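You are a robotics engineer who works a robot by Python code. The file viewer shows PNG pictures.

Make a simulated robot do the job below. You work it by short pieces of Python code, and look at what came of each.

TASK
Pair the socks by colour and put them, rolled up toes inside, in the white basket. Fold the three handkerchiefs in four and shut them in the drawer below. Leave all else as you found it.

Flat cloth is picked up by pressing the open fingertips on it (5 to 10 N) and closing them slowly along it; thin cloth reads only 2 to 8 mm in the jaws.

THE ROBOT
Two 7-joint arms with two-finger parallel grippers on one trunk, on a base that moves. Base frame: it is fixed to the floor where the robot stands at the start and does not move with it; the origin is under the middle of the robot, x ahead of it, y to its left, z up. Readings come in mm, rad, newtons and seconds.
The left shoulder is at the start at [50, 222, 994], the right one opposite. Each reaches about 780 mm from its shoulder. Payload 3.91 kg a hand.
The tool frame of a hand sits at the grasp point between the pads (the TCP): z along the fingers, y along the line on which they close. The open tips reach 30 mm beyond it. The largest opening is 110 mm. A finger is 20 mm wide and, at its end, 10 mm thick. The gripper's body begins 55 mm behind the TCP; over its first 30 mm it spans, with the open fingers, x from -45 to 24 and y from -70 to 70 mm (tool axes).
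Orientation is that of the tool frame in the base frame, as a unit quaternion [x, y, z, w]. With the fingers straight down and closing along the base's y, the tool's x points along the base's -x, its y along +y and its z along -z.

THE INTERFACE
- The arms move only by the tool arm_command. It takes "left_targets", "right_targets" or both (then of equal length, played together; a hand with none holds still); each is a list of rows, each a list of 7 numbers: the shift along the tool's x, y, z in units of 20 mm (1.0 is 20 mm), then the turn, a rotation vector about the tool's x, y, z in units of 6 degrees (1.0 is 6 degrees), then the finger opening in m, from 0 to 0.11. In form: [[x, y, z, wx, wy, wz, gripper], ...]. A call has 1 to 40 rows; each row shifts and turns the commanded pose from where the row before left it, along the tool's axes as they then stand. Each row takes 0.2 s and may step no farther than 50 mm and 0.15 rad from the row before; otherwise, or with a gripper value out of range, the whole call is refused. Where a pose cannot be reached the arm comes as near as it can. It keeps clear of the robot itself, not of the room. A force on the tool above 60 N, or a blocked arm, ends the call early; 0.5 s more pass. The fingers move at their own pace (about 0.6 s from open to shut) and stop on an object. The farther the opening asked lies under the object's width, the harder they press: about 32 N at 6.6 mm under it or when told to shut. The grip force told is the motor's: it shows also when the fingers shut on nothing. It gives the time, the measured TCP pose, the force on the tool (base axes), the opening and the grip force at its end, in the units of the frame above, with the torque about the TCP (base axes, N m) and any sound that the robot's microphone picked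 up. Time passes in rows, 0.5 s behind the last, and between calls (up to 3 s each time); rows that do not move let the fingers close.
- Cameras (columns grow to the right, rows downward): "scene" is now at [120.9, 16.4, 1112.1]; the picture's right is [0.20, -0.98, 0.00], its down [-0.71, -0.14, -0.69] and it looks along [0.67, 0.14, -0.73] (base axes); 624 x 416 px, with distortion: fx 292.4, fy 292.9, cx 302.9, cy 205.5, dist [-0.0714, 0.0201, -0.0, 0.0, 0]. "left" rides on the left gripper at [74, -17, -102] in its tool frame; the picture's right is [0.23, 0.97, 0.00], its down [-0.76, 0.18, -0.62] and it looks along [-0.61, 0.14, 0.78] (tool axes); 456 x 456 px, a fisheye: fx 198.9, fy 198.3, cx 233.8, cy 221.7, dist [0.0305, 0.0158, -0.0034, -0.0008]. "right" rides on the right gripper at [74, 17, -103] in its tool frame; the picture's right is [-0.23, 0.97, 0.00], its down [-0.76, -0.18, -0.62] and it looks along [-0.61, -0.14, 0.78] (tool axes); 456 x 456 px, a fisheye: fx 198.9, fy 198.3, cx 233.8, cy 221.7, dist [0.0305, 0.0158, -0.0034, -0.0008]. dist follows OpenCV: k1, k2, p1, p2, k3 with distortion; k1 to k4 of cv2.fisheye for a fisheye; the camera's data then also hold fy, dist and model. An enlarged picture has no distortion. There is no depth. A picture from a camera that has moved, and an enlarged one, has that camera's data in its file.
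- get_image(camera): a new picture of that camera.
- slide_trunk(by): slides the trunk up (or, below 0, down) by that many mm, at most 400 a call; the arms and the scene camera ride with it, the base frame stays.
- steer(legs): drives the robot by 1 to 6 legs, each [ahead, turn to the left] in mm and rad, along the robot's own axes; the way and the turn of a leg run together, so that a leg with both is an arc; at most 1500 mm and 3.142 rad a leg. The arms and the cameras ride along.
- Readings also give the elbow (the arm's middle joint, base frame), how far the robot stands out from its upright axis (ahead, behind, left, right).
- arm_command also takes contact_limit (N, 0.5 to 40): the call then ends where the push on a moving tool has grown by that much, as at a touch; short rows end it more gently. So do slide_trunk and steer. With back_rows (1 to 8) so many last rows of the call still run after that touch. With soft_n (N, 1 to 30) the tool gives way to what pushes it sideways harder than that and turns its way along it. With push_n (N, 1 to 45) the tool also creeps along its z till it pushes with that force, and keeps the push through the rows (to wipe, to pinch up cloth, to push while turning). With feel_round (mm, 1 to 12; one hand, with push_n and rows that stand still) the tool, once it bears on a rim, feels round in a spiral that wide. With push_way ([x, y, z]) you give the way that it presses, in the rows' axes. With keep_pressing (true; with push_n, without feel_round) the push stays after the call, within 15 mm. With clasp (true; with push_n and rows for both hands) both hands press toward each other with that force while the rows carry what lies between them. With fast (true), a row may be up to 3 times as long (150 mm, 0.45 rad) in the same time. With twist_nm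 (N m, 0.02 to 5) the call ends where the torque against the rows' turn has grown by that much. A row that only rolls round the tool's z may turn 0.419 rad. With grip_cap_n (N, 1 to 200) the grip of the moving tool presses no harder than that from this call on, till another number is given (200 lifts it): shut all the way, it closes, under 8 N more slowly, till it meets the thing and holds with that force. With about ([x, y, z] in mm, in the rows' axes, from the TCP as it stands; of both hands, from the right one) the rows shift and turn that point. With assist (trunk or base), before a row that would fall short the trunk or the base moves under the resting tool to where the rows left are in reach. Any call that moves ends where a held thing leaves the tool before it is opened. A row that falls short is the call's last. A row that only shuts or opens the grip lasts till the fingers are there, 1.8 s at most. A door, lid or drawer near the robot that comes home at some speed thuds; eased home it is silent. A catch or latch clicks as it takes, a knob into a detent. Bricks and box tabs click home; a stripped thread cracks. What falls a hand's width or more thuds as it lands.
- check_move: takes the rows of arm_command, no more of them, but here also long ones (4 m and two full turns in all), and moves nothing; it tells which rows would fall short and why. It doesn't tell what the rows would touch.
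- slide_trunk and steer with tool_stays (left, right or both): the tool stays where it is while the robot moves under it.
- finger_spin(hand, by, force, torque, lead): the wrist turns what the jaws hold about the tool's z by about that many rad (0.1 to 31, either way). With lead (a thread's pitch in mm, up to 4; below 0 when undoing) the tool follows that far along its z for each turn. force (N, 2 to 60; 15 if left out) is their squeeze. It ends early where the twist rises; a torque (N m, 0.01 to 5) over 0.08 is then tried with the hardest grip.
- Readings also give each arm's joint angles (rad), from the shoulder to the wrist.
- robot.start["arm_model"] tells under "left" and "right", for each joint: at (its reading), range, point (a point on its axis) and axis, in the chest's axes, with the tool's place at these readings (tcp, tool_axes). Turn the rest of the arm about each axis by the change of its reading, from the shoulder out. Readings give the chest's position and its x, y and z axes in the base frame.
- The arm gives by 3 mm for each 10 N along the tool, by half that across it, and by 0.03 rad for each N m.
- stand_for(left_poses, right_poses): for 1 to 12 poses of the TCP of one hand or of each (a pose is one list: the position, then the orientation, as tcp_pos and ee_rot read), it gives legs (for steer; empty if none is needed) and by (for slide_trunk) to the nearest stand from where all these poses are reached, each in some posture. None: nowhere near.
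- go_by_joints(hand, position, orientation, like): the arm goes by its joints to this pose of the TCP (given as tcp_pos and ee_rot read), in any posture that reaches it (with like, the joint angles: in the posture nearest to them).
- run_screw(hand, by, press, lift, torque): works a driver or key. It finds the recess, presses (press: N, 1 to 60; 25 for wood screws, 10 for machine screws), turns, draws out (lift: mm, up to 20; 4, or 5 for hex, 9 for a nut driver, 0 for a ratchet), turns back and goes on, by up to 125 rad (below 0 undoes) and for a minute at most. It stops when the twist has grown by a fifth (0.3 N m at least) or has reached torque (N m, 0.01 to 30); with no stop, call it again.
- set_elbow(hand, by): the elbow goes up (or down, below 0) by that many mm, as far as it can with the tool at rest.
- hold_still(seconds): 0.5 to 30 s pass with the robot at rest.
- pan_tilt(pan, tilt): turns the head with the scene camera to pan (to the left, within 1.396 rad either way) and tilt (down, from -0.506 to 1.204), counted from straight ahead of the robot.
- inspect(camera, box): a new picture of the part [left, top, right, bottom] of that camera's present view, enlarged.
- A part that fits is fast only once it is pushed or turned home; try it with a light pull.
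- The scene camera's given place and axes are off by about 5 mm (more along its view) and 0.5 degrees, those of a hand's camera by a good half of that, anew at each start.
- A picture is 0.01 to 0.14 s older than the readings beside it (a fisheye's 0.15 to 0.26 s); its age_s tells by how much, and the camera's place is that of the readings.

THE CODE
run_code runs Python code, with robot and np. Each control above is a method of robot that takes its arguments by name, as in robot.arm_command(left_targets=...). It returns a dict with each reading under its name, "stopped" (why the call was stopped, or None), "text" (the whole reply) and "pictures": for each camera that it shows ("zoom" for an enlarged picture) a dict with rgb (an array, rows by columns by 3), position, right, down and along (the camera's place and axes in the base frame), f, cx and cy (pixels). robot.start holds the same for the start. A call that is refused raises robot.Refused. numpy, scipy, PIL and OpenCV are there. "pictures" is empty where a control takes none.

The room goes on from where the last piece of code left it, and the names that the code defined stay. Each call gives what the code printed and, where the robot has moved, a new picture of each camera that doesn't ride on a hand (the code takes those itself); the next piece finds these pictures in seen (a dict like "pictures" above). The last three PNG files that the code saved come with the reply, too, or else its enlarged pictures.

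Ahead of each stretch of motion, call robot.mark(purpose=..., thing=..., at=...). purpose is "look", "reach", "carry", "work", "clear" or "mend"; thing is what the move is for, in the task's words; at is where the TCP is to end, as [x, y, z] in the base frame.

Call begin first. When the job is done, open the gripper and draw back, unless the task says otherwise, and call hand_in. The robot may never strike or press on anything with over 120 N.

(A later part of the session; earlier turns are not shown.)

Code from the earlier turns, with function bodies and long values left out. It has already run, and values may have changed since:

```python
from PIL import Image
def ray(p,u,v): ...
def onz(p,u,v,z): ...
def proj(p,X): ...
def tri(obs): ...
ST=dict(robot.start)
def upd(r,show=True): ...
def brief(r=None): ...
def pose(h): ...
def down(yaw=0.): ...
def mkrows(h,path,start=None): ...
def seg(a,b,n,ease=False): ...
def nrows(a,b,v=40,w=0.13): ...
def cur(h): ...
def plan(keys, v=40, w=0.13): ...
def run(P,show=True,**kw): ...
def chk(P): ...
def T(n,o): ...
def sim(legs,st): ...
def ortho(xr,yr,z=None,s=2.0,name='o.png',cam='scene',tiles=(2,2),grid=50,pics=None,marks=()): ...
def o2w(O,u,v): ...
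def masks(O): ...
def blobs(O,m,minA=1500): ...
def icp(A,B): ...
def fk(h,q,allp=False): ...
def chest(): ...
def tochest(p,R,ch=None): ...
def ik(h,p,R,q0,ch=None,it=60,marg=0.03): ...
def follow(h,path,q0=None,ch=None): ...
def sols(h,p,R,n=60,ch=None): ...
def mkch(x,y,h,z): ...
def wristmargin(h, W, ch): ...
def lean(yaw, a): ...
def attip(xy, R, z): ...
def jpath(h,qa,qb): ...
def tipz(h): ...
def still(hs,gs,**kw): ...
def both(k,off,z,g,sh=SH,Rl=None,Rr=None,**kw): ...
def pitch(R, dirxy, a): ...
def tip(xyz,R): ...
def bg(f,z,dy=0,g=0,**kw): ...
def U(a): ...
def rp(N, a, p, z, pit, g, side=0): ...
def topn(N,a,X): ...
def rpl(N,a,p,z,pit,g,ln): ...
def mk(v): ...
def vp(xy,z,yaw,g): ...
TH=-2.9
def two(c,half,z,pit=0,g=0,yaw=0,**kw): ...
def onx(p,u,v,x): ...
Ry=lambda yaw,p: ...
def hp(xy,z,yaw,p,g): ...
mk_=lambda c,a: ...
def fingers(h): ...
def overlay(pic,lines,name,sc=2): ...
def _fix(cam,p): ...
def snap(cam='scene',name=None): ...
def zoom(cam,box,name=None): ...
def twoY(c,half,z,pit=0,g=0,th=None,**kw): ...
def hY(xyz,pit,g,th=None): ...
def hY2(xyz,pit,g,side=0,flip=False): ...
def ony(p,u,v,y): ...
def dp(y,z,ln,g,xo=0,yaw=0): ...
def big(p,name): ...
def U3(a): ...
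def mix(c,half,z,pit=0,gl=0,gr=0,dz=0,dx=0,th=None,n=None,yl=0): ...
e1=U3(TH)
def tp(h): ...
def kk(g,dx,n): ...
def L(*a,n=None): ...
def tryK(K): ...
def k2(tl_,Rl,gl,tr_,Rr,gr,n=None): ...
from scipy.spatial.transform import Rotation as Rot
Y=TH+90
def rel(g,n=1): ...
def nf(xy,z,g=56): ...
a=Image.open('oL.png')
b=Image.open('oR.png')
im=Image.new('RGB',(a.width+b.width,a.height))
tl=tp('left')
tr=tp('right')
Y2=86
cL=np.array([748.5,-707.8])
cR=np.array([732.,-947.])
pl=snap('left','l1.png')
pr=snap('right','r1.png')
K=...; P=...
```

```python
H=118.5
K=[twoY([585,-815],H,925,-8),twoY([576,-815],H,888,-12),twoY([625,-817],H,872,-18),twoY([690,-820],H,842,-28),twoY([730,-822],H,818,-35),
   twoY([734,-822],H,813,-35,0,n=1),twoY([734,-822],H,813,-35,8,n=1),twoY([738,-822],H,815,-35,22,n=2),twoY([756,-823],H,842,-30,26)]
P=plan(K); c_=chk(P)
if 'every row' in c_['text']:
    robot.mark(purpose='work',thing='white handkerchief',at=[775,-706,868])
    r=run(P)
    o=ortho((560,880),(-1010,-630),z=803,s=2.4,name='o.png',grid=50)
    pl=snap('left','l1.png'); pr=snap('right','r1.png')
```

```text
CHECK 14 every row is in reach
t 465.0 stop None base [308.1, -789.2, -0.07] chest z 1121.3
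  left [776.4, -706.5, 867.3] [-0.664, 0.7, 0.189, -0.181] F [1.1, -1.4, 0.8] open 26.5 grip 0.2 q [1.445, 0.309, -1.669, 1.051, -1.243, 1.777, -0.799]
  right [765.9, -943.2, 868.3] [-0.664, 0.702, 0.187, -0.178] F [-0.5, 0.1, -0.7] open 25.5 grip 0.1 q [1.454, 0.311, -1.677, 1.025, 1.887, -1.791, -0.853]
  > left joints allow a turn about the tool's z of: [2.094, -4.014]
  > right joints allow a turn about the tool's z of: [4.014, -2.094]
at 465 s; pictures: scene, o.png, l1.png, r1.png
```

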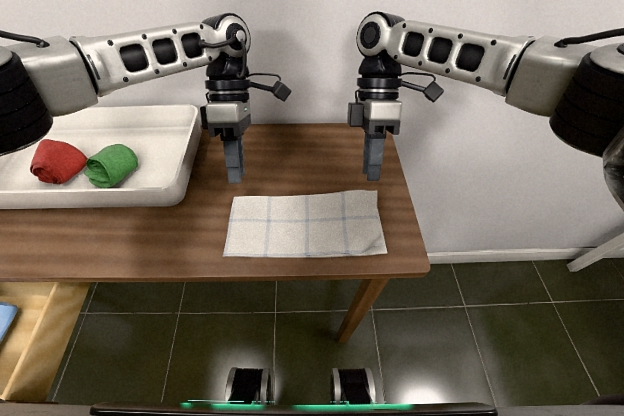

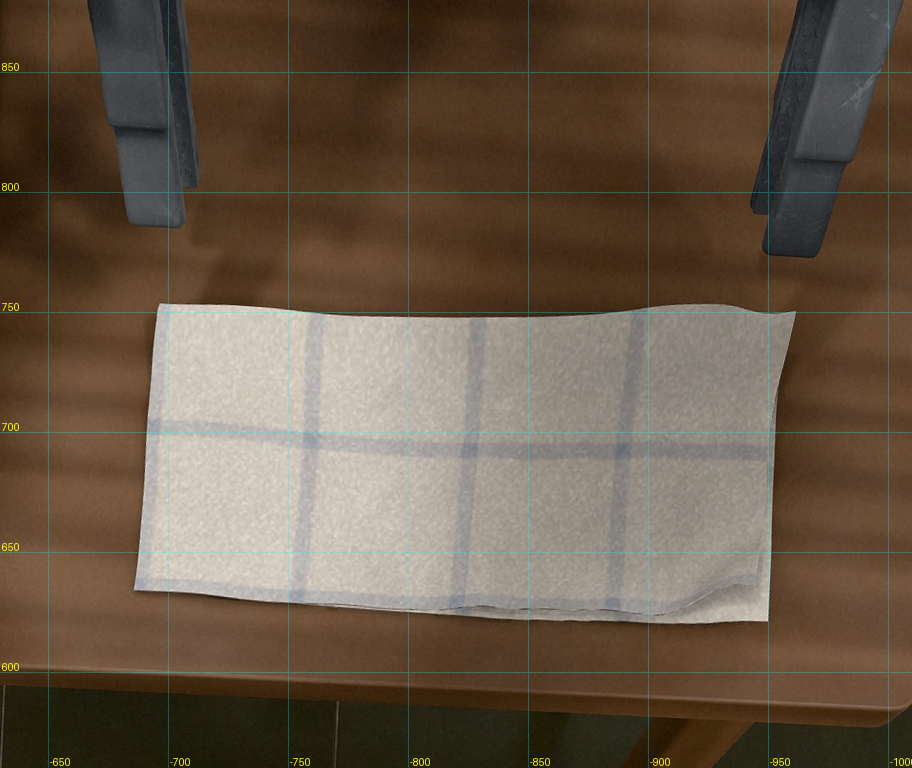

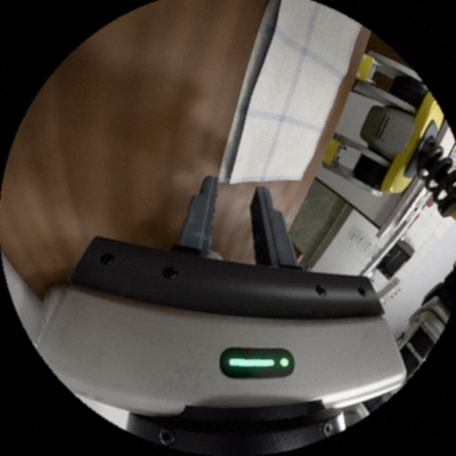

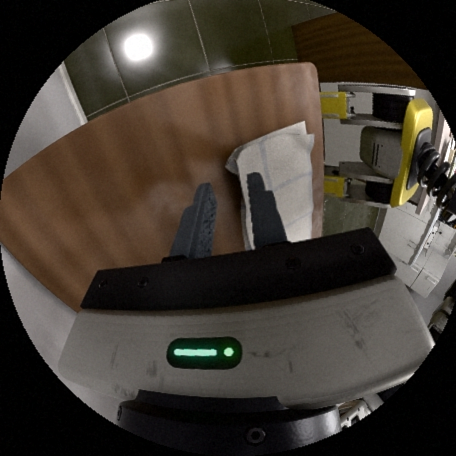

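```python
cC=np.array([686.,-821.5])
pre=[dict(left=vp(cC,850,-3.5,66)),dict(left=vp(cC,945,-3,0)),dict(left=vp([645,-620],948,TH+10,0)),L(-480,935,0,0,50,20)]
def tryB(ln,yw):
    K=pre+[L(-435,850,0,0,5,10),L(-385,812,ln*0.5,0,0,yw),L(-335,790,ln,0,0,yw),L(-295,750,ln,0,0,yw),L(-275,730,ln,0,0,yw),L(-262,760,ln,26,0,yw)]
    P=plan(K,v=80,w=0.3); print(ln,yw,end=' '); chk(P)
for ln,yw in [(-10,3),(-15,5),(-20,8),(-25,12)]: tryB(ln,yw)
K=pre[:3]+[L(-400,940,10,0,25,25),L(-260,880,20,0,0,15),L(-222,835,28,0,0,5),L(-245,812,28,0),L(-285,788,26,0),L(-320,755,22,0),L(-342,728,20,0),L(-345,790,12,26)]
P=plan(K,v=80,w=0.3); print('A',end=' '); chk(P)
```

```text
-10 3 CHECK 20 left hand would fall short: row 15, 17, 18, 19, 20 (row 15: joint 4 at its end (1 is at the shoulder); short by 53.0 mm and 0.087 rad; another posture of the arm reaches the last pose; with assist the robot looks for a place from which the rows are in reach)
-15 5 CHECK 20 left hand would fall short: row 15, 17, 18, 19, 20 (row 15: joint 4 at its end (1 is at the shoulder); short by 53.0 mm and 0.087 rad; another posture of the arm reaches the last pose; with assist the robot looks for a place from which the rows are in reach)
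-20 8 CHECK 20 left hand would fall short: row 15, 17, 18, 19, 20 (row 15: joint 4 at its end (1 is at the shoulder); short by 53.0 mm and 0.087 rad; another posture of the arm reaches the last pose; with assist the robot looks for a place from which the rows are in reach)
-25 12 CHECK 20 left hand would fall short: row 15, 17, 18, 19, 20 (row 15: joint 4 at its end (1 is at the shoulder); short by 53.0 mm and 0.087 rad; another posture of the arm reaches the last pose; with assist the robot looks for a place from which the rows are in reach)
A CHECK 22 every row is in reach
at 465 s; pictures: scene
```

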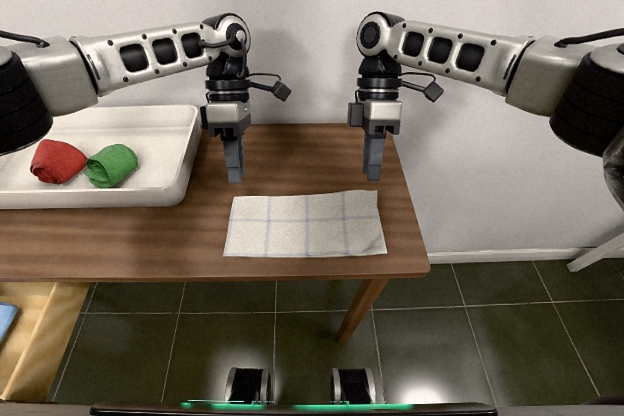

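```python
Rr_=pitch(down(Y),e1[:2],-15)
K=[dict(left=(tip([745,-735,868],pitch(down(55),e1[:2],-15)),pitch(down(55),e1[:2],-15),40),right=(tip([755,-990,880],Rr_),Rr_,30)),
   dict(left=vp(cC+[5,12],845,5,66),right=vp([715,-1040],920,Y,40)),
   dict(left=vp(cC,818,-3.5,66),right=vp([715,-1040],920,Y,40),n=2),
   dict(left=vp(cC,804,-3.5,66),right=vp([715,-1040],920,Y,40),n=2)]
P=plan(K,w=0.145); c_=chk(P)
if 'every row' in c_['text']:
    robot.mark(purpose='reach',thing='white handkerchief',at=[686,-821,834])
    r=run(P)
    pl=snap('left','l1.png')
    z1=zoom('scene',[205,150,405,283],'z1.png')
```

```text
CHECK 16 every row is in reach
t 468.6 stop None base [308.1, -789.1, -0.07] chest z 1124.4
  left [685.5, -821.6, 833.4] [0.031, 1.0, 0.001, 0.002] F [-0.4, -0.2, -0.2] open 66.4 grip 0.0 q [1.428, 0.236, -1.744, 1.712, -1.744, 1.389, -1.63]
  right [714.6, -1039.9, 949.5] [-0.69, 0.724, 0.001, 0.002] F [-0.6, 0.2, 0.0] open 40.5 grip 0.1 q [1.672, 0.932, -1.648, 1.897, 1.63, -1.553, -0.627]
  > left joints allow a turn about the tool's z of: [1.396, -4.887]
  > right joints allow a turn about the tool's z of: [3.665, -2.269]
at 469 s; pictures: scene, l1.png, z1.png
```

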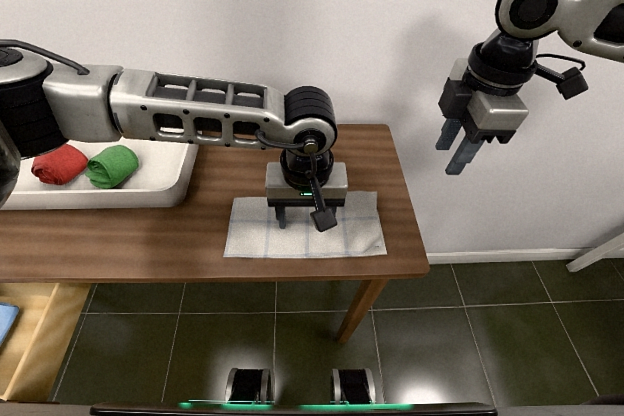

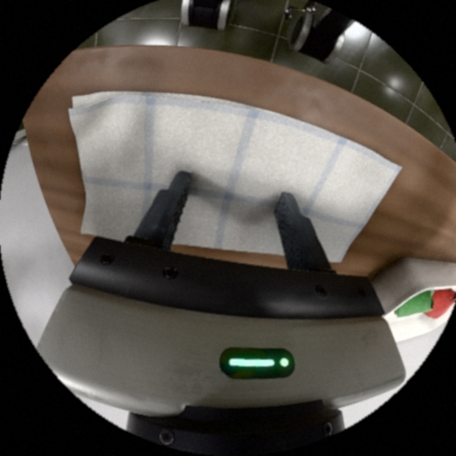

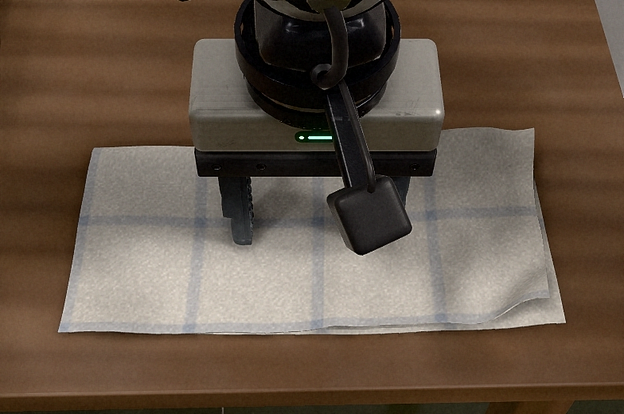

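```python
robot.mark(purpose='work',thing='white handkerchief',at=[686,-821,832])
r=still(['left'],[66,66,66,60,54,48,42,36,30,24,18,12,6,0,0],push_n=10)
z1=zoom('scene',[235,185,385,275],'z1.png'); z2=zoom('left',[150,70,330,250],'z2.png')
```

```text
t 478.6 stop None base [308.1, -789.1, -0.07] chest z 1124.4
  left [686.4, -821.9, 831.4] [0.032, 0.999, -0.001, 0.004] F [-0.7, 1.9, 10.3] open 6.2 grip 5.7 q [1.424, 0.236, -1.747, 1.709, -1.752, 1.382, -1.635]
  right [714.1, -1039.7, 949.8] [-0.69, 0.724, 0.001, 0.002] F [-1.0, -0.8, 0.2] open 40.5 grip 0.0 q [1.672, 0.932, -1.648, 1.897, 1.63, -1.553, -0.627]
  > left joints allow a turn about the tool's z of: [1.396, -4.887]
tipz [np.float64(801.3)]
at 479 s; pictures: scene, z1.png, z2.png
```

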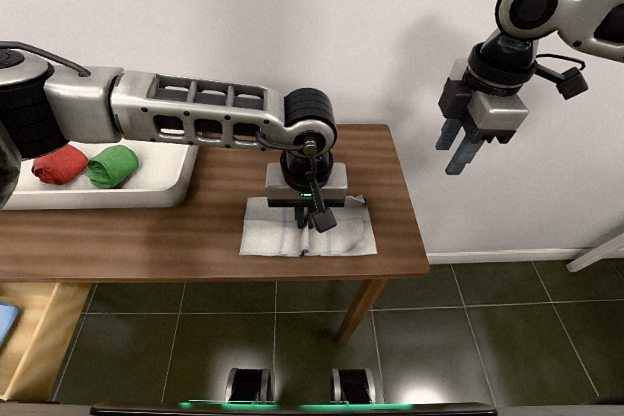

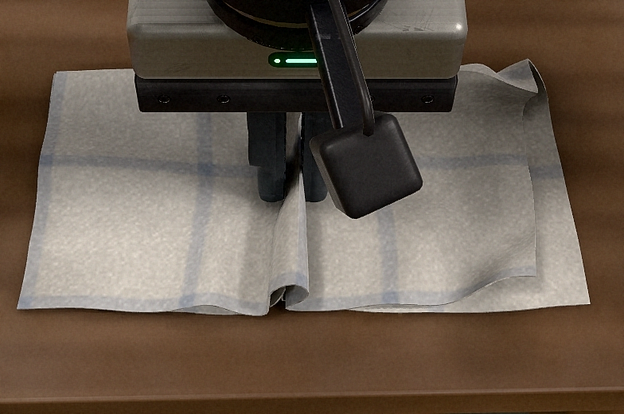

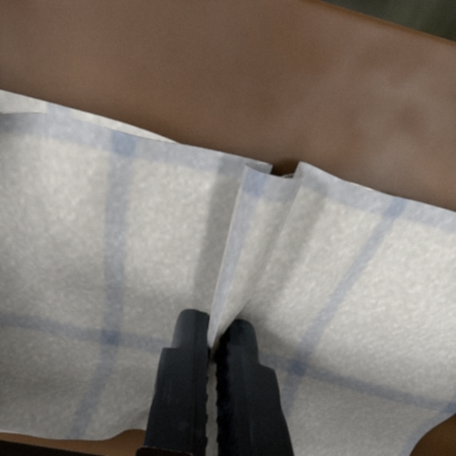

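```python
robot.mark(purpose='carry',thing='white handkerchief',at=[680,-800,980])
P=plan([dict(left=vp(cC,850,-3.5,0)),dict(left=vp(cC+[-6,20],950,TH,0))],v=30)
r=run(P)
z1=zoom('scene',[235,140,365,260],'z1.png'); z2=zoom('left',[150,70,330,250],'z2.png')
```

```text
t 479.9 stop stopped in row 5 (left hand): the held thing left the tool; the commanded pose is now the measured one base [308.1, -789.1, -0.07] chest z 1124.3
  left [682.2, -808.0, 942.3] [0.029, 1.0, -0.001, -0.002] F [-0.6, 0.2, -0.6] open 0.0 grip 24.9 q [1.606, 0.304, -1.581, 1.817, -1.536, 1.56, -1.616]
  right [714.5, -1039.9, 949.7] [-0.69, 0.724, 0.001, 0.002] F [-0.6, -0.6, 0.4] open 40.5 grip 0.0 q [1.672, 0.932, -1.646, 1.897, 1.63, -1.553, -0.627]
  > left joints allow a turn about the tool's z of: [1.396, -4.538]
  > stopped in row 5 (left hand): the held thing left the tool; the commanded pose is now the measured one
STOPPED stopped in row 5 (left hand): the held thing left the tool; the commanded pose is now the measured one
at 480 s; pictures: scene, z1.png, z2.png
```

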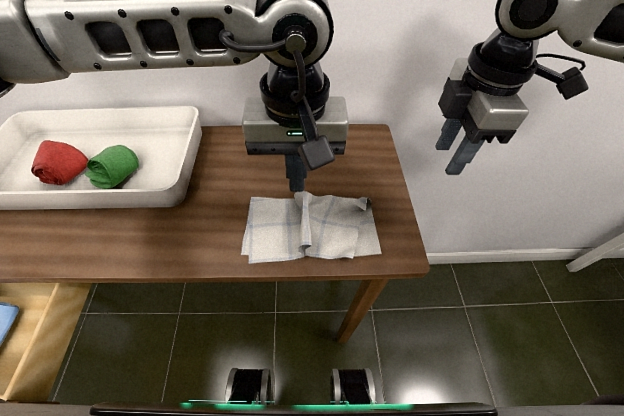

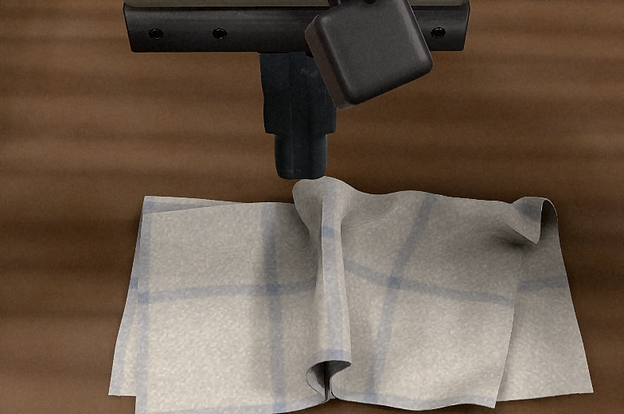

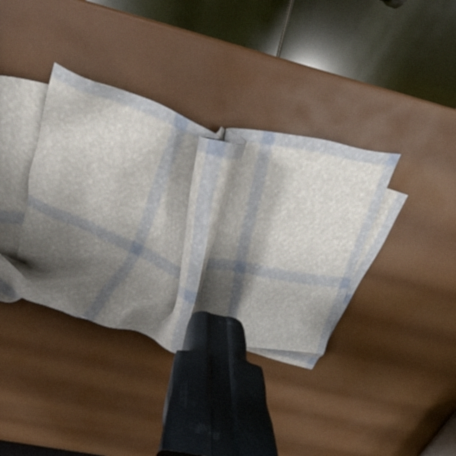

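```python
o=ortho((590,790),(-970,-680),z=803,s=3.2,name='o.png',grid=20)
z3=zoom('scene',[335,185,395,235],'z3.png')
z1=zoom('scene',[280,215,340,265],'z1.png')
```

```text
at 480 s; pictures: o.png, z3.png, z1.png
```

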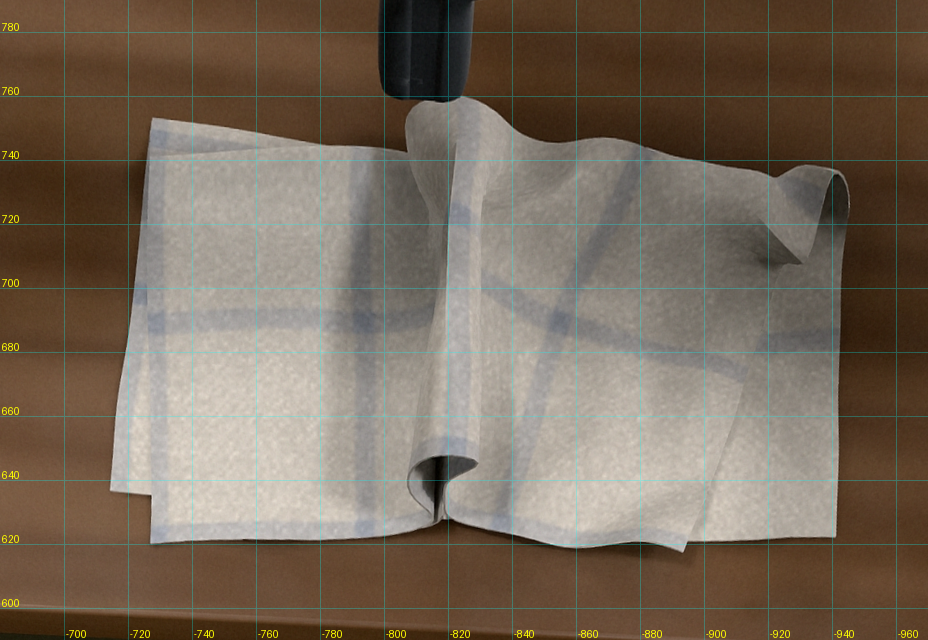

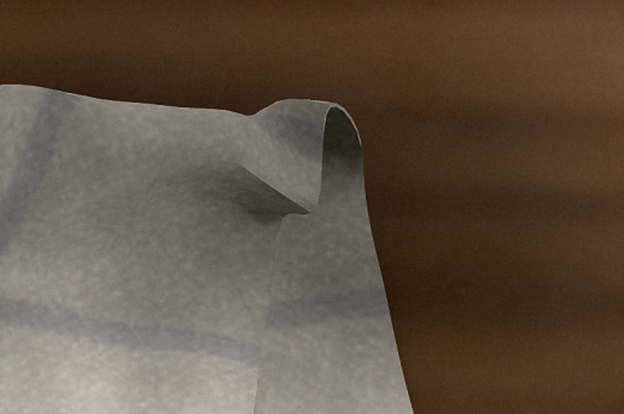

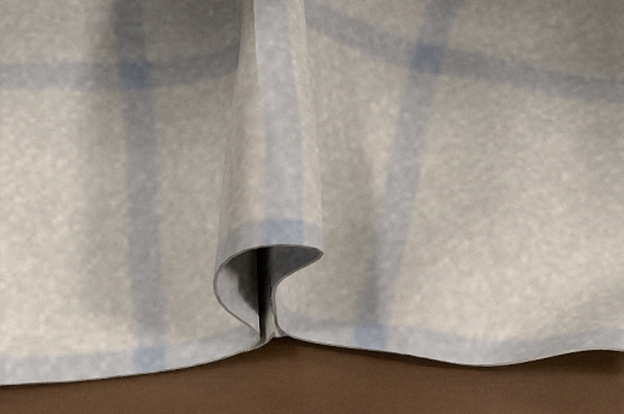

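```python
c0=np.array([677.,-821.])
robot.mark(purpose='mend',thing='white handkerchief',at=[677,-821,832])
r=run(plan([dict(left=vp(c0,850,-2,34)),dict(left=vp(c0,815,-2,34),n=2),dict(left=vp(c0,803,-2,32),n=2)]))
P=plan([dict(left=vp(c0,802,-2,32),n=2),dict(left=vp(c0+[3,-13],802,-5.5,108),n=8)])
robot.mark(purpose='mend',thing='white handkerchief',at=[680,-834,832])
r=run(P,push_n=6)
o=ortho((590,790),(-980,-670),z=803,s=3.0,name='o.png',grid=20)
pl=snap('left','l1.png')
```

```text
t 481.7 stop None base [308.1, -789.1, -0.07] chest z 1124.4
  left [677.0, -820.9, 832.8] [0.017, 1.0, 0.0, 0.001] F [-0.1, 0.6, 0.5] open 30.9 grip 0.0 q [1.419, 0.241, -1.742, 1.742, -1.754, 1.395, -1.578]
  right [714.6, -1039.9, 949.5] [-0.69, 0.724, 0.001, 0.002] F [-0.2, -0.7, 0.2] open 40.5 grip 0.1 q [1.672, 0.932, -1.648, 1.897, 1.63, -1.553, -0.627]
  > left joints allow a turn about the tool's z of: [1.396, -4.887]
t 484.0 stop None base [308.1, -789.1, -0.07] chest z 1124.3
  left [680.2, -833.2, 831.4] [0.046, 0.999, 0.0, -0.002] F [-1.0, 2.2, 4.7] open 107.8 grip 0.1 q [1.417, 0.199, -1.74, 1.689, -1.744, 1.395, -1.648]
  right [714.4, -1039.8, 949.6] [-0.69, 0.724, 0.001, 0.002] F [-0.5, -0.6, 0.5] open 40.5 grip 0.1 q [1.672, 0.932, -1.648, 1.897, 1.63, -1.553, -0.627]
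  > left joints allow a turn about the tool's z of: [1.222, -4.887]
at 484 s; pictures: scene, o.png, l1.png
```

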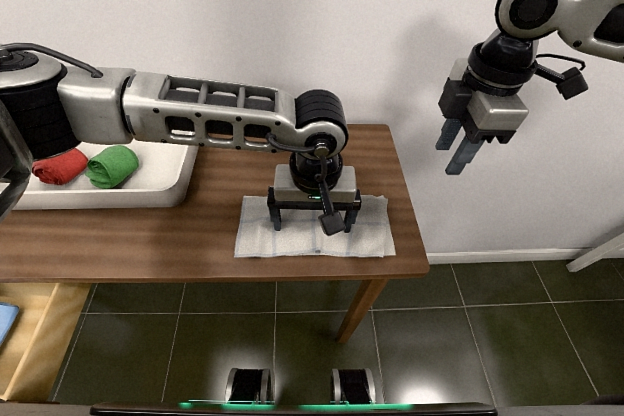

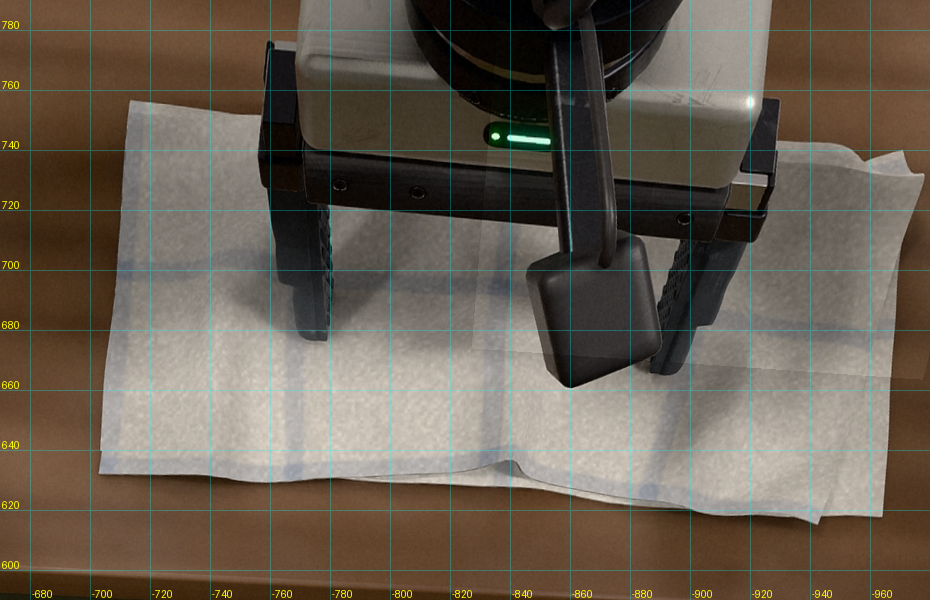

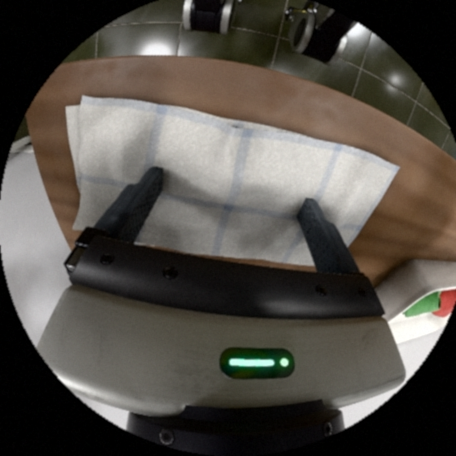

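```python
tl=tp('left'); c1=np.array([686.,-830.]); yw=-4.5
robot.mark(purpose='mend',thing='white handkerchief',at=[686,-830,832])
r=run(plan([dict(left=vp(tl[:2],811,-5,108),n=1),dict(left=vp(c1,811,yw,56),n=2),dict(left=vp(c1,803,yw,56),n=2)]),False)
c2=c1+[-0.5,-6]
K=[dict(left=vp(c1,802,yw,56),n=2),dict(left=vp(c2,802,yw,68),n=2)]+[dict(left=vp(c2,802,yw,g),n=1) for g in (62,56,50,44,38,32,26,20,15,0,0)]
robot.mark(purpose='work',thing='white handkerchief',at=[686,-836,832])
r=run(plan(K),push_n=10)
z1=zoom('scene',[235,185,405,280],'z1.png'); z2=zoom('left',[150,70,330,250],'z2.png')
```

```text
t 495.4 stop None base [308.1, -789.1, -0.07] chest z 1124.4
  left [686.2, -835.5, 831.4] [0.037, 0.999, 0.0, 0.002] F [0.4, 2.3, 10.2] open 5.6 grip 4.8 q [1.415, 0.19, -1.737, 1.665, -1.747, 1.393, -1.644]
  right [714.2, -1039.7, 949.8] [-0.69, 0.724, 0.001, 0.002] F [-0.9, -1.4, 0.7] open 40.5 grip 0.1 q [1.672, 0.932, -1.648, 1.897, 1.63, -1.553, -0.627]
  > left joints allow a turn about the tool's z of: [1.222, -4.887]
at 495 s; pictures: scene, z1.png, z2.png
```

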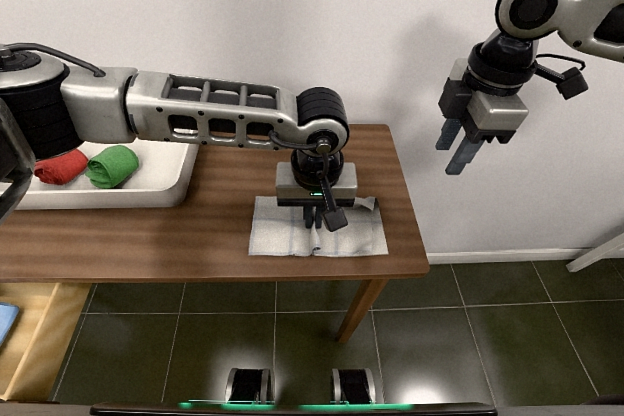

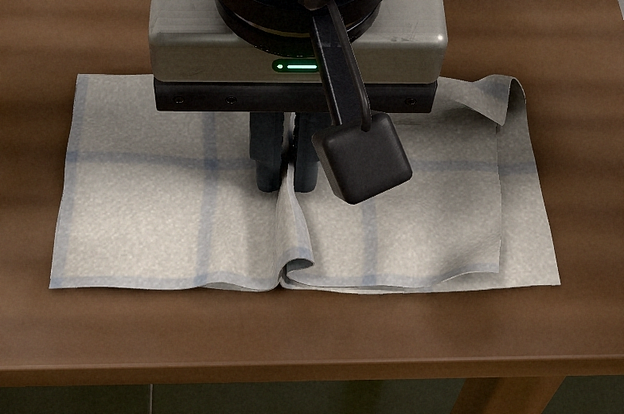

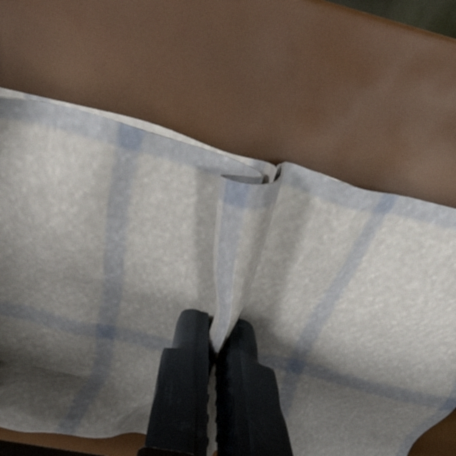

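```python
r=robot.arm_command(left_targets=[[0,0,0,0,0,0,0.0]]*2,grip_cap_n=25); upd(r)
print(r['text'][:900])
z1=zoom('scene',[235,185,405,280],'z1.png'); z2=zoom('left',[180,120,290,260],'z2.png')
```

```text
t 495.9 stop None base [308.1, -789.1, -0.07] chest z 1124.4
  left [686.3, -835.3, 831.4] [0.037, 0.999, 0.0, -0.001] F [0.2, 2.0, 9.9] open 2.5 grip 23.1 q [1.415, 0.19, -1.735, 1.662, -1.742, 1.393, -1.648]
  right [714.2, -1039.7, 949.8] [-0.69, 0.724, 0.001, 0.002] F [-1.1, -1.4, 0.7] open 40.5 grip 0.1 q [1.672, 0.932, -1.648, 1.897, 1.63, -1.553, -0.627]
  > left joints allow a turn about the tool's z of: [1.222, -4.887]
time_s: 495.9
left_tcp_pos: [686.3, -835.3, 831.4]
left_ee_rot: [0.037, 0.999, 0.0, -0.001]
left_wrist_force: [0.2, 2.0, 9.9]
left_mean force: [0.36, 2.16, 9.98]
left_ft_torque: [0.28, 0.07, -0.07]
left_opening: 2.5
left_finger_force: 23.1
left_joint angles: [1.415, 0.19, -1.735, 1.662, -1.742, 1.393, -1.648]
left_elbow: [666.0, -553.0, 1075.0]
right_tcp_pos: [714.2, -1039.7, 949.8]
right_ee_rot: [-0.69, 0.724, 0.001, 0.002]
right_wrist_force: [-1.1, -1.4, 0.7]
right_mean force: [-1.06, -1.39, 0.68]
right_ft_torque: [0.22, 0.12, -0.05]
right_opening: 40.5
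right_finger_force: 0.1
right_joint angles: [1.672, 0.932, -1.648, 1.897, 1.63, -1.553, -0.627]
right_elbow: [519.0, -1253.0, 1142.0]
left joints allow a turn about the tool's z of: [1.222, -4.887]
trunk travel left (down, up): [-366.0, 116.0]
robot x, y, heading: [308.1, -789.1, -0.07]
stands out: [480.0, 290.0, 310.0, 510.0]
chest pos
at 496 s; pictures: scene, z1.png, z2.png
```

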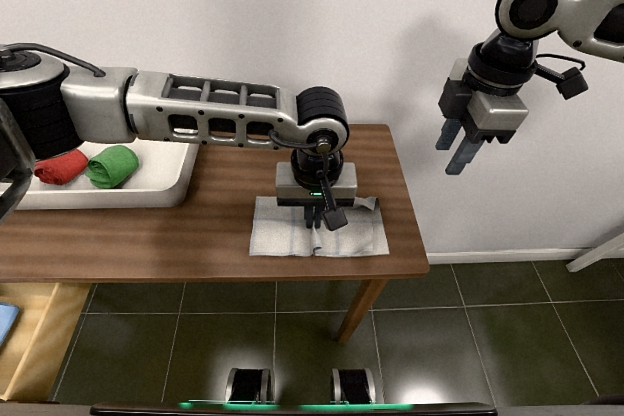

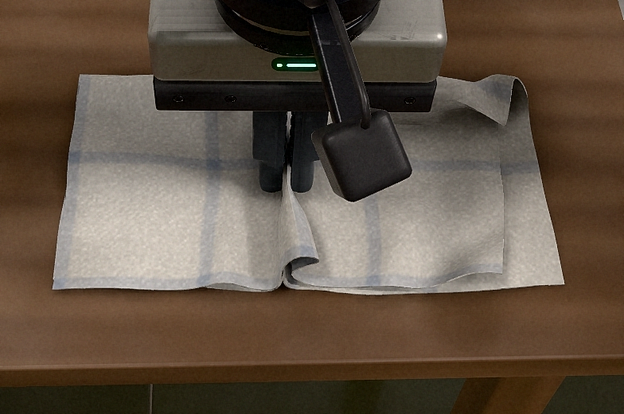

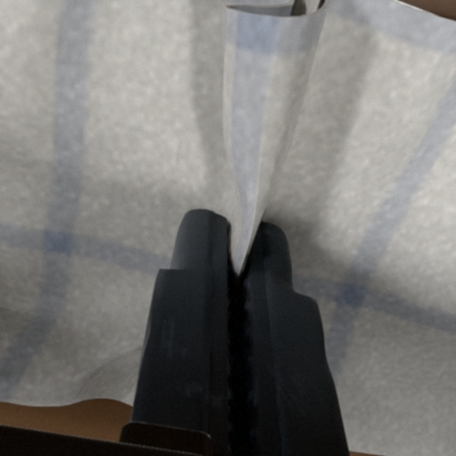

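```python
tl=tp('left')
robot.mark(purpose='carry',thing='white handkerchief',at=[672,-790,980])
P=plan([dict(left=vp(tl[:2],815,-4.5,0),n=1),dict(left=vp(tl[:2],860,-4,0)),dict(left=vp([672,-790],950,TH,0))],v=28)
r=run(P)
z1=zoom('scene',[215,130,355,260],'z1.png'); z2=zoom('left',[150,70,330,250],'z2.png')
```

```text
t 497.9 stop None base [308.1, -789.2, -0.07] chest z 1124.3
  left [671.6, -790.8, 976.0] [0.027, 1.0, 0.001, -0.002] F [-0.8, 0.9, -2.6] open 2.4 grip 23.2 q [1.655, 0.36, -1.52, 1.89, -1.468, 1.625, -1.592]
  right [714.6, -1040.0, 949.5] [-0.69, 0.724, 0.001, 0.002] F [-2.4, -0.4, 0.6] open 40.5 grip 0.0 q [1.672, 0.932, -1.648, 1.897, 1.63, -1.553, -0.627]
  > left joints allow a turn about the tool's z of: [1.396, -5.236]
at 498 s; pictures: scene, z1.png, z2.png
```

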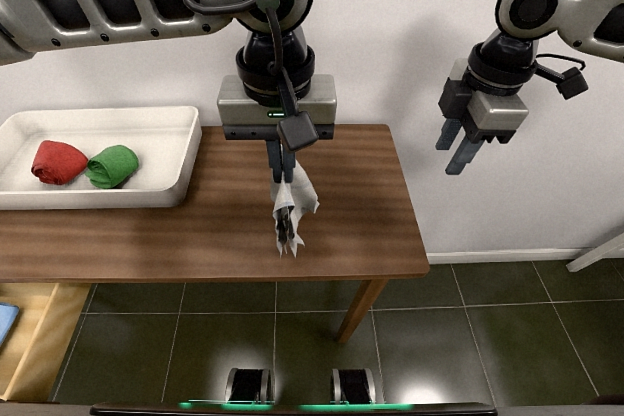

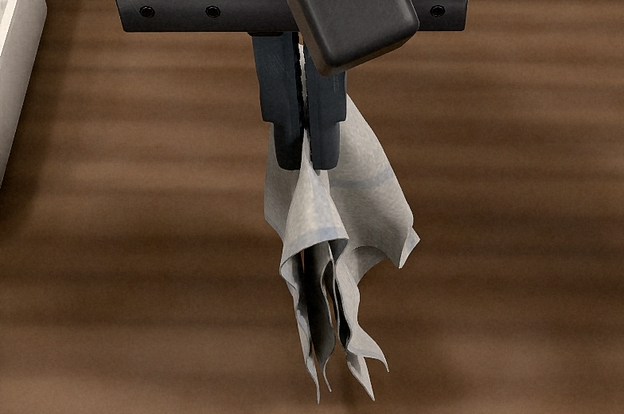

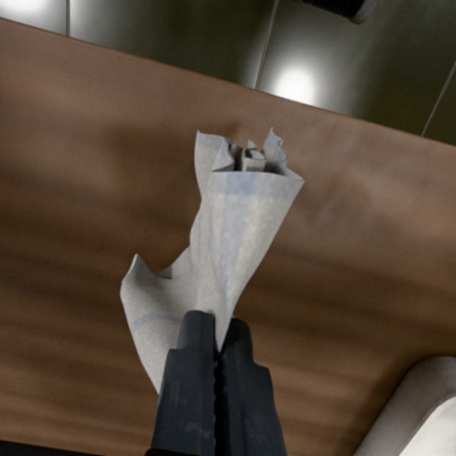

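```python
P=plan([dict(left=vp([640,-620],952,TH+10,0)),L(-400,945,10,0,25,25),L(-270,900,20,0,0,20),L(-190,868,28,0,0,8)],v=35); c_=chk(P)
if 'every row' in c_['text']:
    robot.mark(purpose='carry',thing='white handkerchief',at=[542,-204,894])
    r=run(P)
    robot.mark(purpose='look',thing='drawer',at=[542,-204,894])
    r=robot.pan_tilt(pan=1.1,tilt=0.8); upd(r,False)
    pl=snap('left','l1.png')
    z1=zoom('scene',[200,135,335,265],'z1.png'); z2=zoom('left',[70,20,330,260],'z2.png')
```

```text
CHECK 19 every row is in reach
t 504.8 stop None base [308.1, -789.1, -0.07] chest z 1124.1
  left [542.1, -203.4, 892.6] [-0.042, 0.969, 0.242, 0.023] F [1.3, 0.1, -0.3] open 2.4 grip 22.8 q [1.464, 2.098, -1.744, 2.091, -2.161, 1.353, -2.868]
  right [714.5, -1040.0, 949.4] [-0.69, 0.724, 0.001, 0.002] F [-0.6, 0.1, -0.5] open 40.5 grip 0.0 q [1.672, 0.932, -1.646, 1.897, 1.63, -1.553, -0.627]
  > left joints allow a turn about the tool's z of: [0.175, -6.283]
at 507 s; pictures: scene, l1.png, z1.png, z2.png
```

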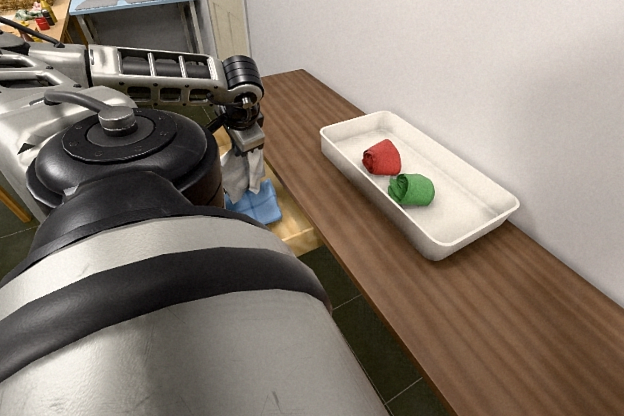

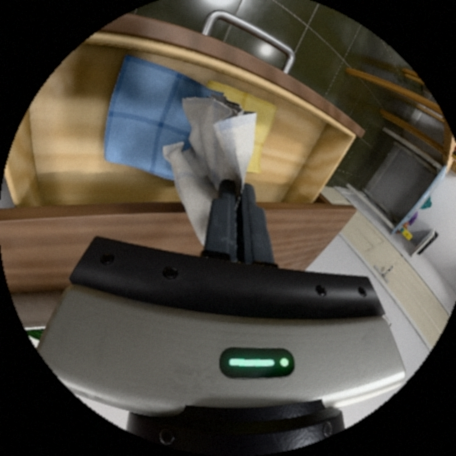

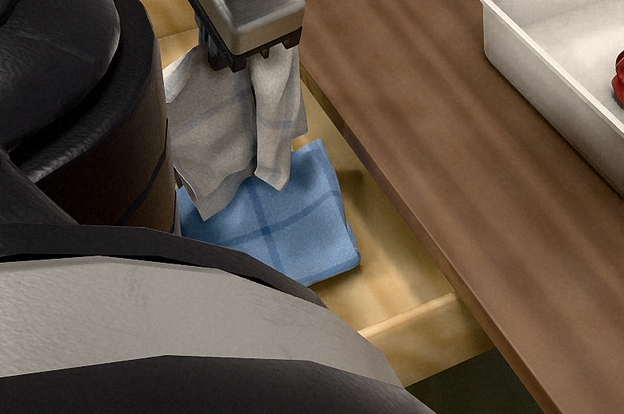

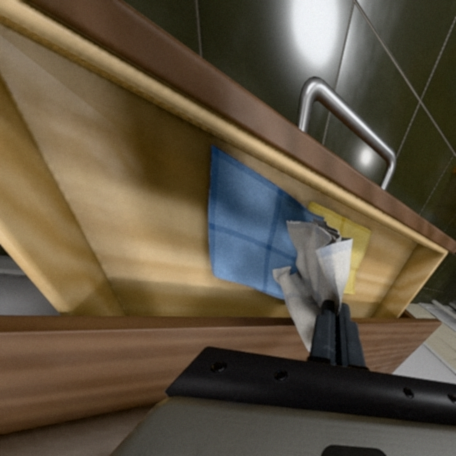

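```python
za=zoom('scene',[215,150,300,235],'za.png'); zb=zoom('left',[95,45,265,215],'zb.png')
print('wall top inner (scene)',onz(z1,360,330,770),onz(z1,450,293,770),' left cam',onz(z2,2,85,770),onz(z2,62,314,770))
T('blue far fold corner',[(z1,359,262),(z2,214,275)])
T('white fold corner',[(z1,280,191),(z2,272,270)]); T('white corner',[(z1,204,221),(z2,286,221)])
```

```text
wall top inner (scene) [ 542.57476798 -387.6382121   770.        ] [ 608.85403733 -391.22142082  770.        ]  left cam [ 478.12252869 -358.36212343  770.        ] [ 618.73822756 -400.30632006  770.        ]
blue far fold corner [ 593. -289.  714.] [array([ 1.7, -1.6]), array([-0.3, -1.3])]
white fold corner [ 561. -221.  749.] [array([ 0.9, -0.7]), array([-0.1, -0.7])]
white corner [ 502. -205.  733.] [array([ 1.7, -0.6]), array([ 0.2, -1.2])]
at 507 s; pictures: za.png, zb.png
```

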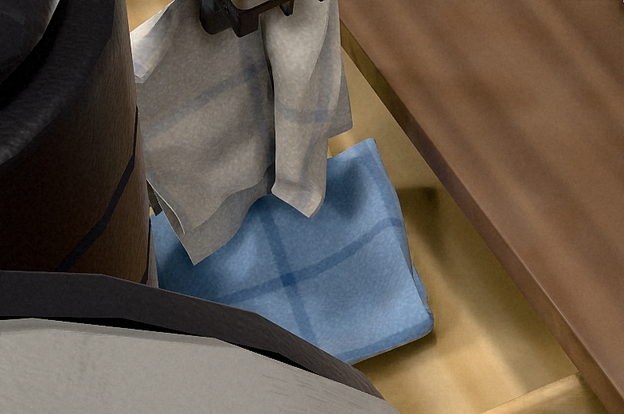

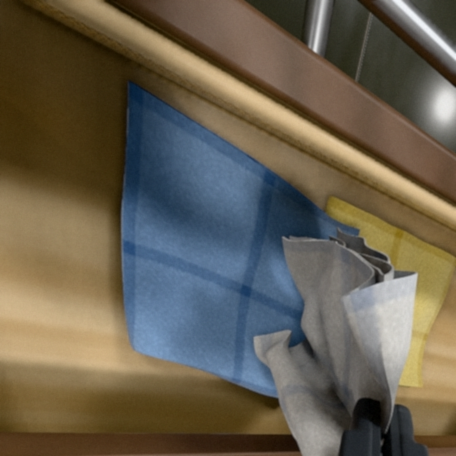

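```python
Rq=Rot.from_quat([-0.111,0.976,0.186,0.033]); cam=np.array([541.1,-291.6,842.2])+Rq.apply([74,-17,-102])
print(cam)
for zz in (714,720,730,740,750):
    t=(zz-cam[2])/(714-cam[2])
    e=[cam+t*(np.array(p)-cam) for p in ([640,-147,714],[620,-210,714],[598,-286,714])]
    print(zz,'left edge pts',[np.round(x[:2]) for x in e],'scene',np.round(onz(za,374,139,zz)[:2]),np.round(onz(za,402,220,zz)[:2]),np.round(onz(za,432,322,zz)[:2]))
T('stripe end',[(za,402,220),(zb,238,381)]); T('cross',[(za,287,278),(zb,247,291)])
zc=zoom('scene',[250,175,300,228],'zc.png')
```

```text
[ 470.61610163 -359.88087653  923.06248803]
714 left edge pts [array([ 640., -147.]), array([ 620., -210.]), array([ 598., -286.])] scene [ 632. -144.] [ 614. -212.] [ 593. -286.]
720 left edge pts [array([ 635., -153.]), array([ 616., -214.]), array([ 594., -288.])] scene [ 629. -150.] [ 612. -218.] [ 591. -291.]
730 left edge pts [array([ 627., -163.]), array([ 609., -221.]), array([ 588., -292.])] scene [ 624. -161.] [ 608. -227.] [ 587. -299.]
740 left edge pts [array([ 619., -173.]), array([ 601., -229.]), array([ 582., -295.])] scene [ 620. -172.] [ 603. -237.] [ 583. -308.]
750 left edge pts [array([ 611., -184.]), array([ 594., -236.]), array([ 576., -299.])] scene [ 615. -183.] [ 599. -247.] [ 579. -316.]
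stripe end [ 609. -223.  725.] [array([-0.3,  0.5]), array([0.1, 0.4])]
cross [ 544. -218.  712.] [array([ 0.8, -0.4]), array([ 0. , -0.7])]
at 507 s; pictures: zc.png
```

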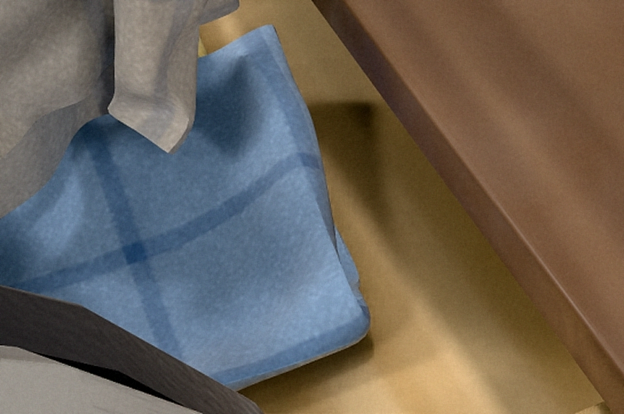

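```python
K=[L(-195,847,30,0,2,6),L(-222,826,32,0,2,3),L(-266,797,30,0,1,0),L(-308,762,27,0),L(-333,729,25,0),L(-335,724,25,0,n=1),L(-335,724,25,14,n=1),L(-335,725,25,19,n=2),L(-350,758,24,20),L(-352,800,20,22,2,6),L(-330,850,18,26,6,16)]
P=plan(K,v=28); c_=chk(P)
if 'every row' in c_['text']:
    robot.mark(purpose='carry',thing='white handkerchief',at=[536,-348,751])
    r=run(P,contact_limit=None) if False else run(P)
    pl=snap('left','l1.png')
    z1=zoom('scene',[200,150,335,270],'z1.png')
```

```text
CHECK 19 every row is in reach
t 511.3 stop None base [308.1, -789.2, -0.07] chest z 1125.7
  left [541.1, -339.7, 879.2] [-0.111, 0.982, 0.152, 0.028] F [-0.7, 0.0, 0.5] open 26.5 grip 0.1 q [1.431, 2.012, -1.765, 2.41, -2.058, 1.449, -2.375]
  right [714.5, -1039.9, 949.5] [-0.69, 0.724, 0.001, 0.002] F [-0.4, 1.3, 1.2] open 40.5 grip 0.1 q [1.67, 0.932, -1.648, 1.897, 1.628, -1.55, -0.627]
  > left joints allow a turn about the tool's z of: [0.698, -5.76]
at 511 s; pictures: scene, l1.png, z1.png
```

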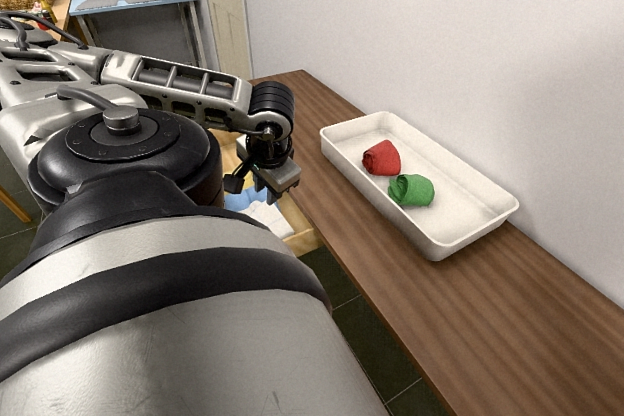

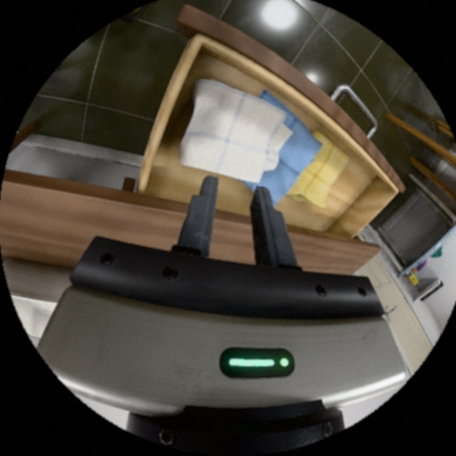

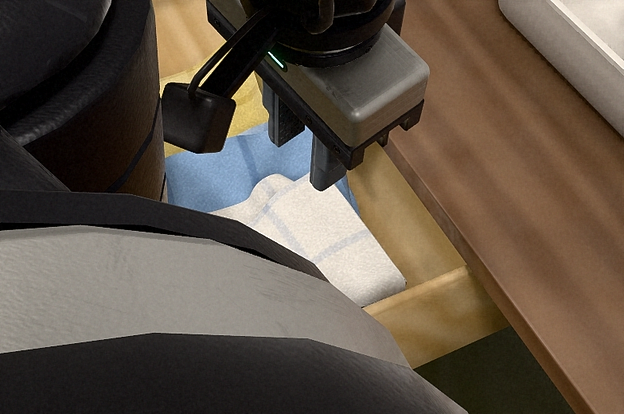

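```python
z2=zoom('left',[170,60,360,225],'z2.png'); zb=zoom('left',[172,68,305,195],'zb.png')
o=ortho((440,640),(-400,-20),z=716,s=2.4,name='o.png',pics=[z2],grid=50)
```

```text
at 511 s; pictures: z2.png, zb.png, o.png
```

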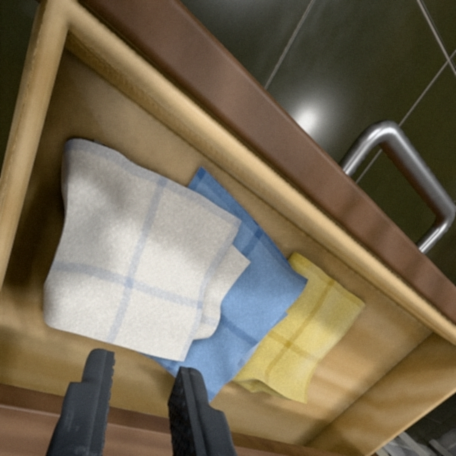

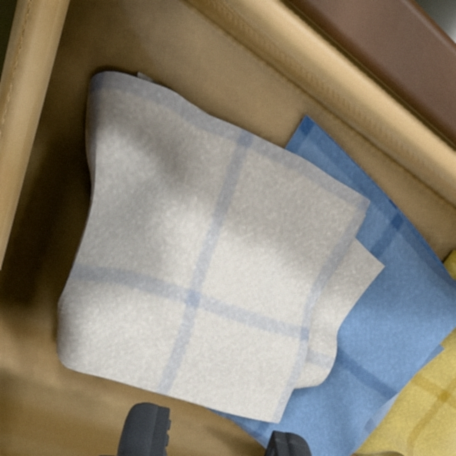

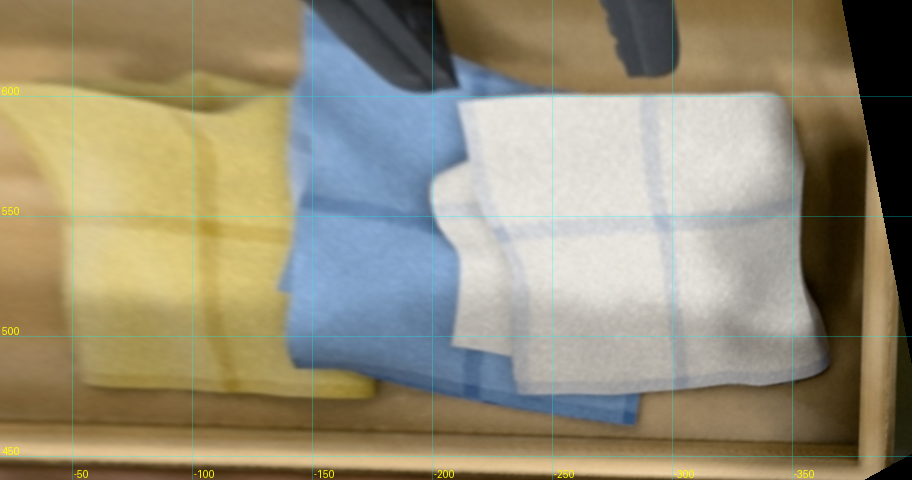

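```python
za=zoom('scene',[225,185,305,245],'za.png')
for nm,a,b in [('W farleft',(308,176),(279,422)),('W bump',(272,176),(322,385)),('W farright',(404,284),(65,362)),('W stripe end',(368,231),(168,391)),('W stripe hem',(264,208),(307,333))]:
    T(nm,[(z1,*a),(zb,*b)])
zy=zoom('left',[270,115,360,215],'zy.png')
```

```text
W farleft [ 579. -235.  740.] [array([ 2.6, -8.4]), array([ -3. , -11.2])]
W bump [ 565. -195.  709.] [array([ 2.7, -3.9]), array([ 0.3, -6. ])]
W farright [ 595. -345.  717.] [array([ 2.7, -3.5]), array([-0.1, -6.2])]
W stripe end [ 598. -286.  711.] [array([ 1.6, -2.3]), array([-0.1, -3.6])]
W stripe hem [ 546. -214.  697.] [array([ 0.6, -0.3]), array([ 0.4, -0.8])]
at 511 s; pictures: za.png, zy.png
```

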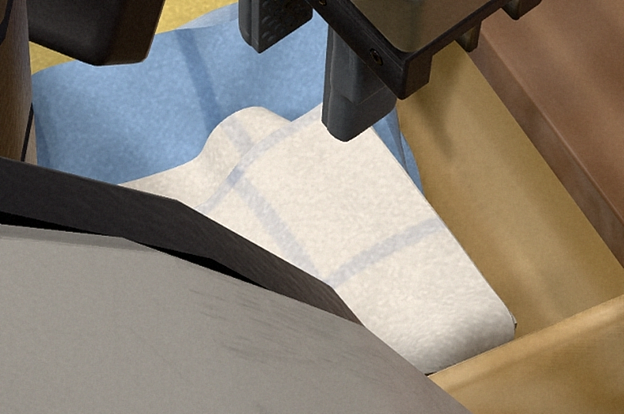

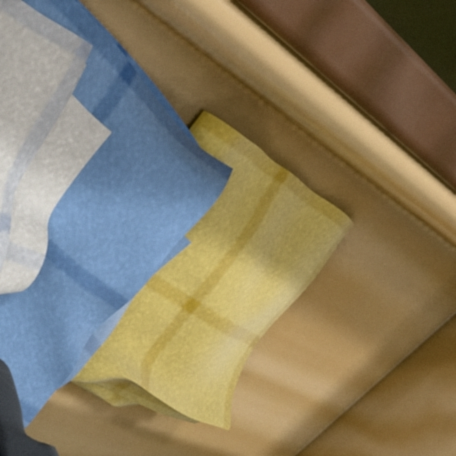

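```python
k=hY([414.6,-165.5,714.7],35,24); print(k[0],k[1].as_matrix().round(2))
print(pose('left')[1].as_matrix().round(2))
K=[dict(left=hY([440,-230,835],15,24)),dict(left=hY([394,-181,800],18,24)),dict(left=hY([405.6,-166.5,729.7],30,24)),dict(left=hY([414.6,-165.5,714.7],35,24)),dict(left=hY([618,-174,714.5],35,24))]
P=plan(K,v=60,w=0.2); chk(P)
```

```text
[ 397.41474331 -164.62943245  739.27456133] [[-0.05 -0.82  0.57]
 [-1.    0.04 -0.03]
 [-0.   -0.57 -0.82]]
[[-0.97 -0.23  0.02]
 [-0.21  0.93  0.3 ]
 [-0.09  0.29 -0.95]]
CHECK 16 every row is in reach
at 511 s; pictures: scene
```

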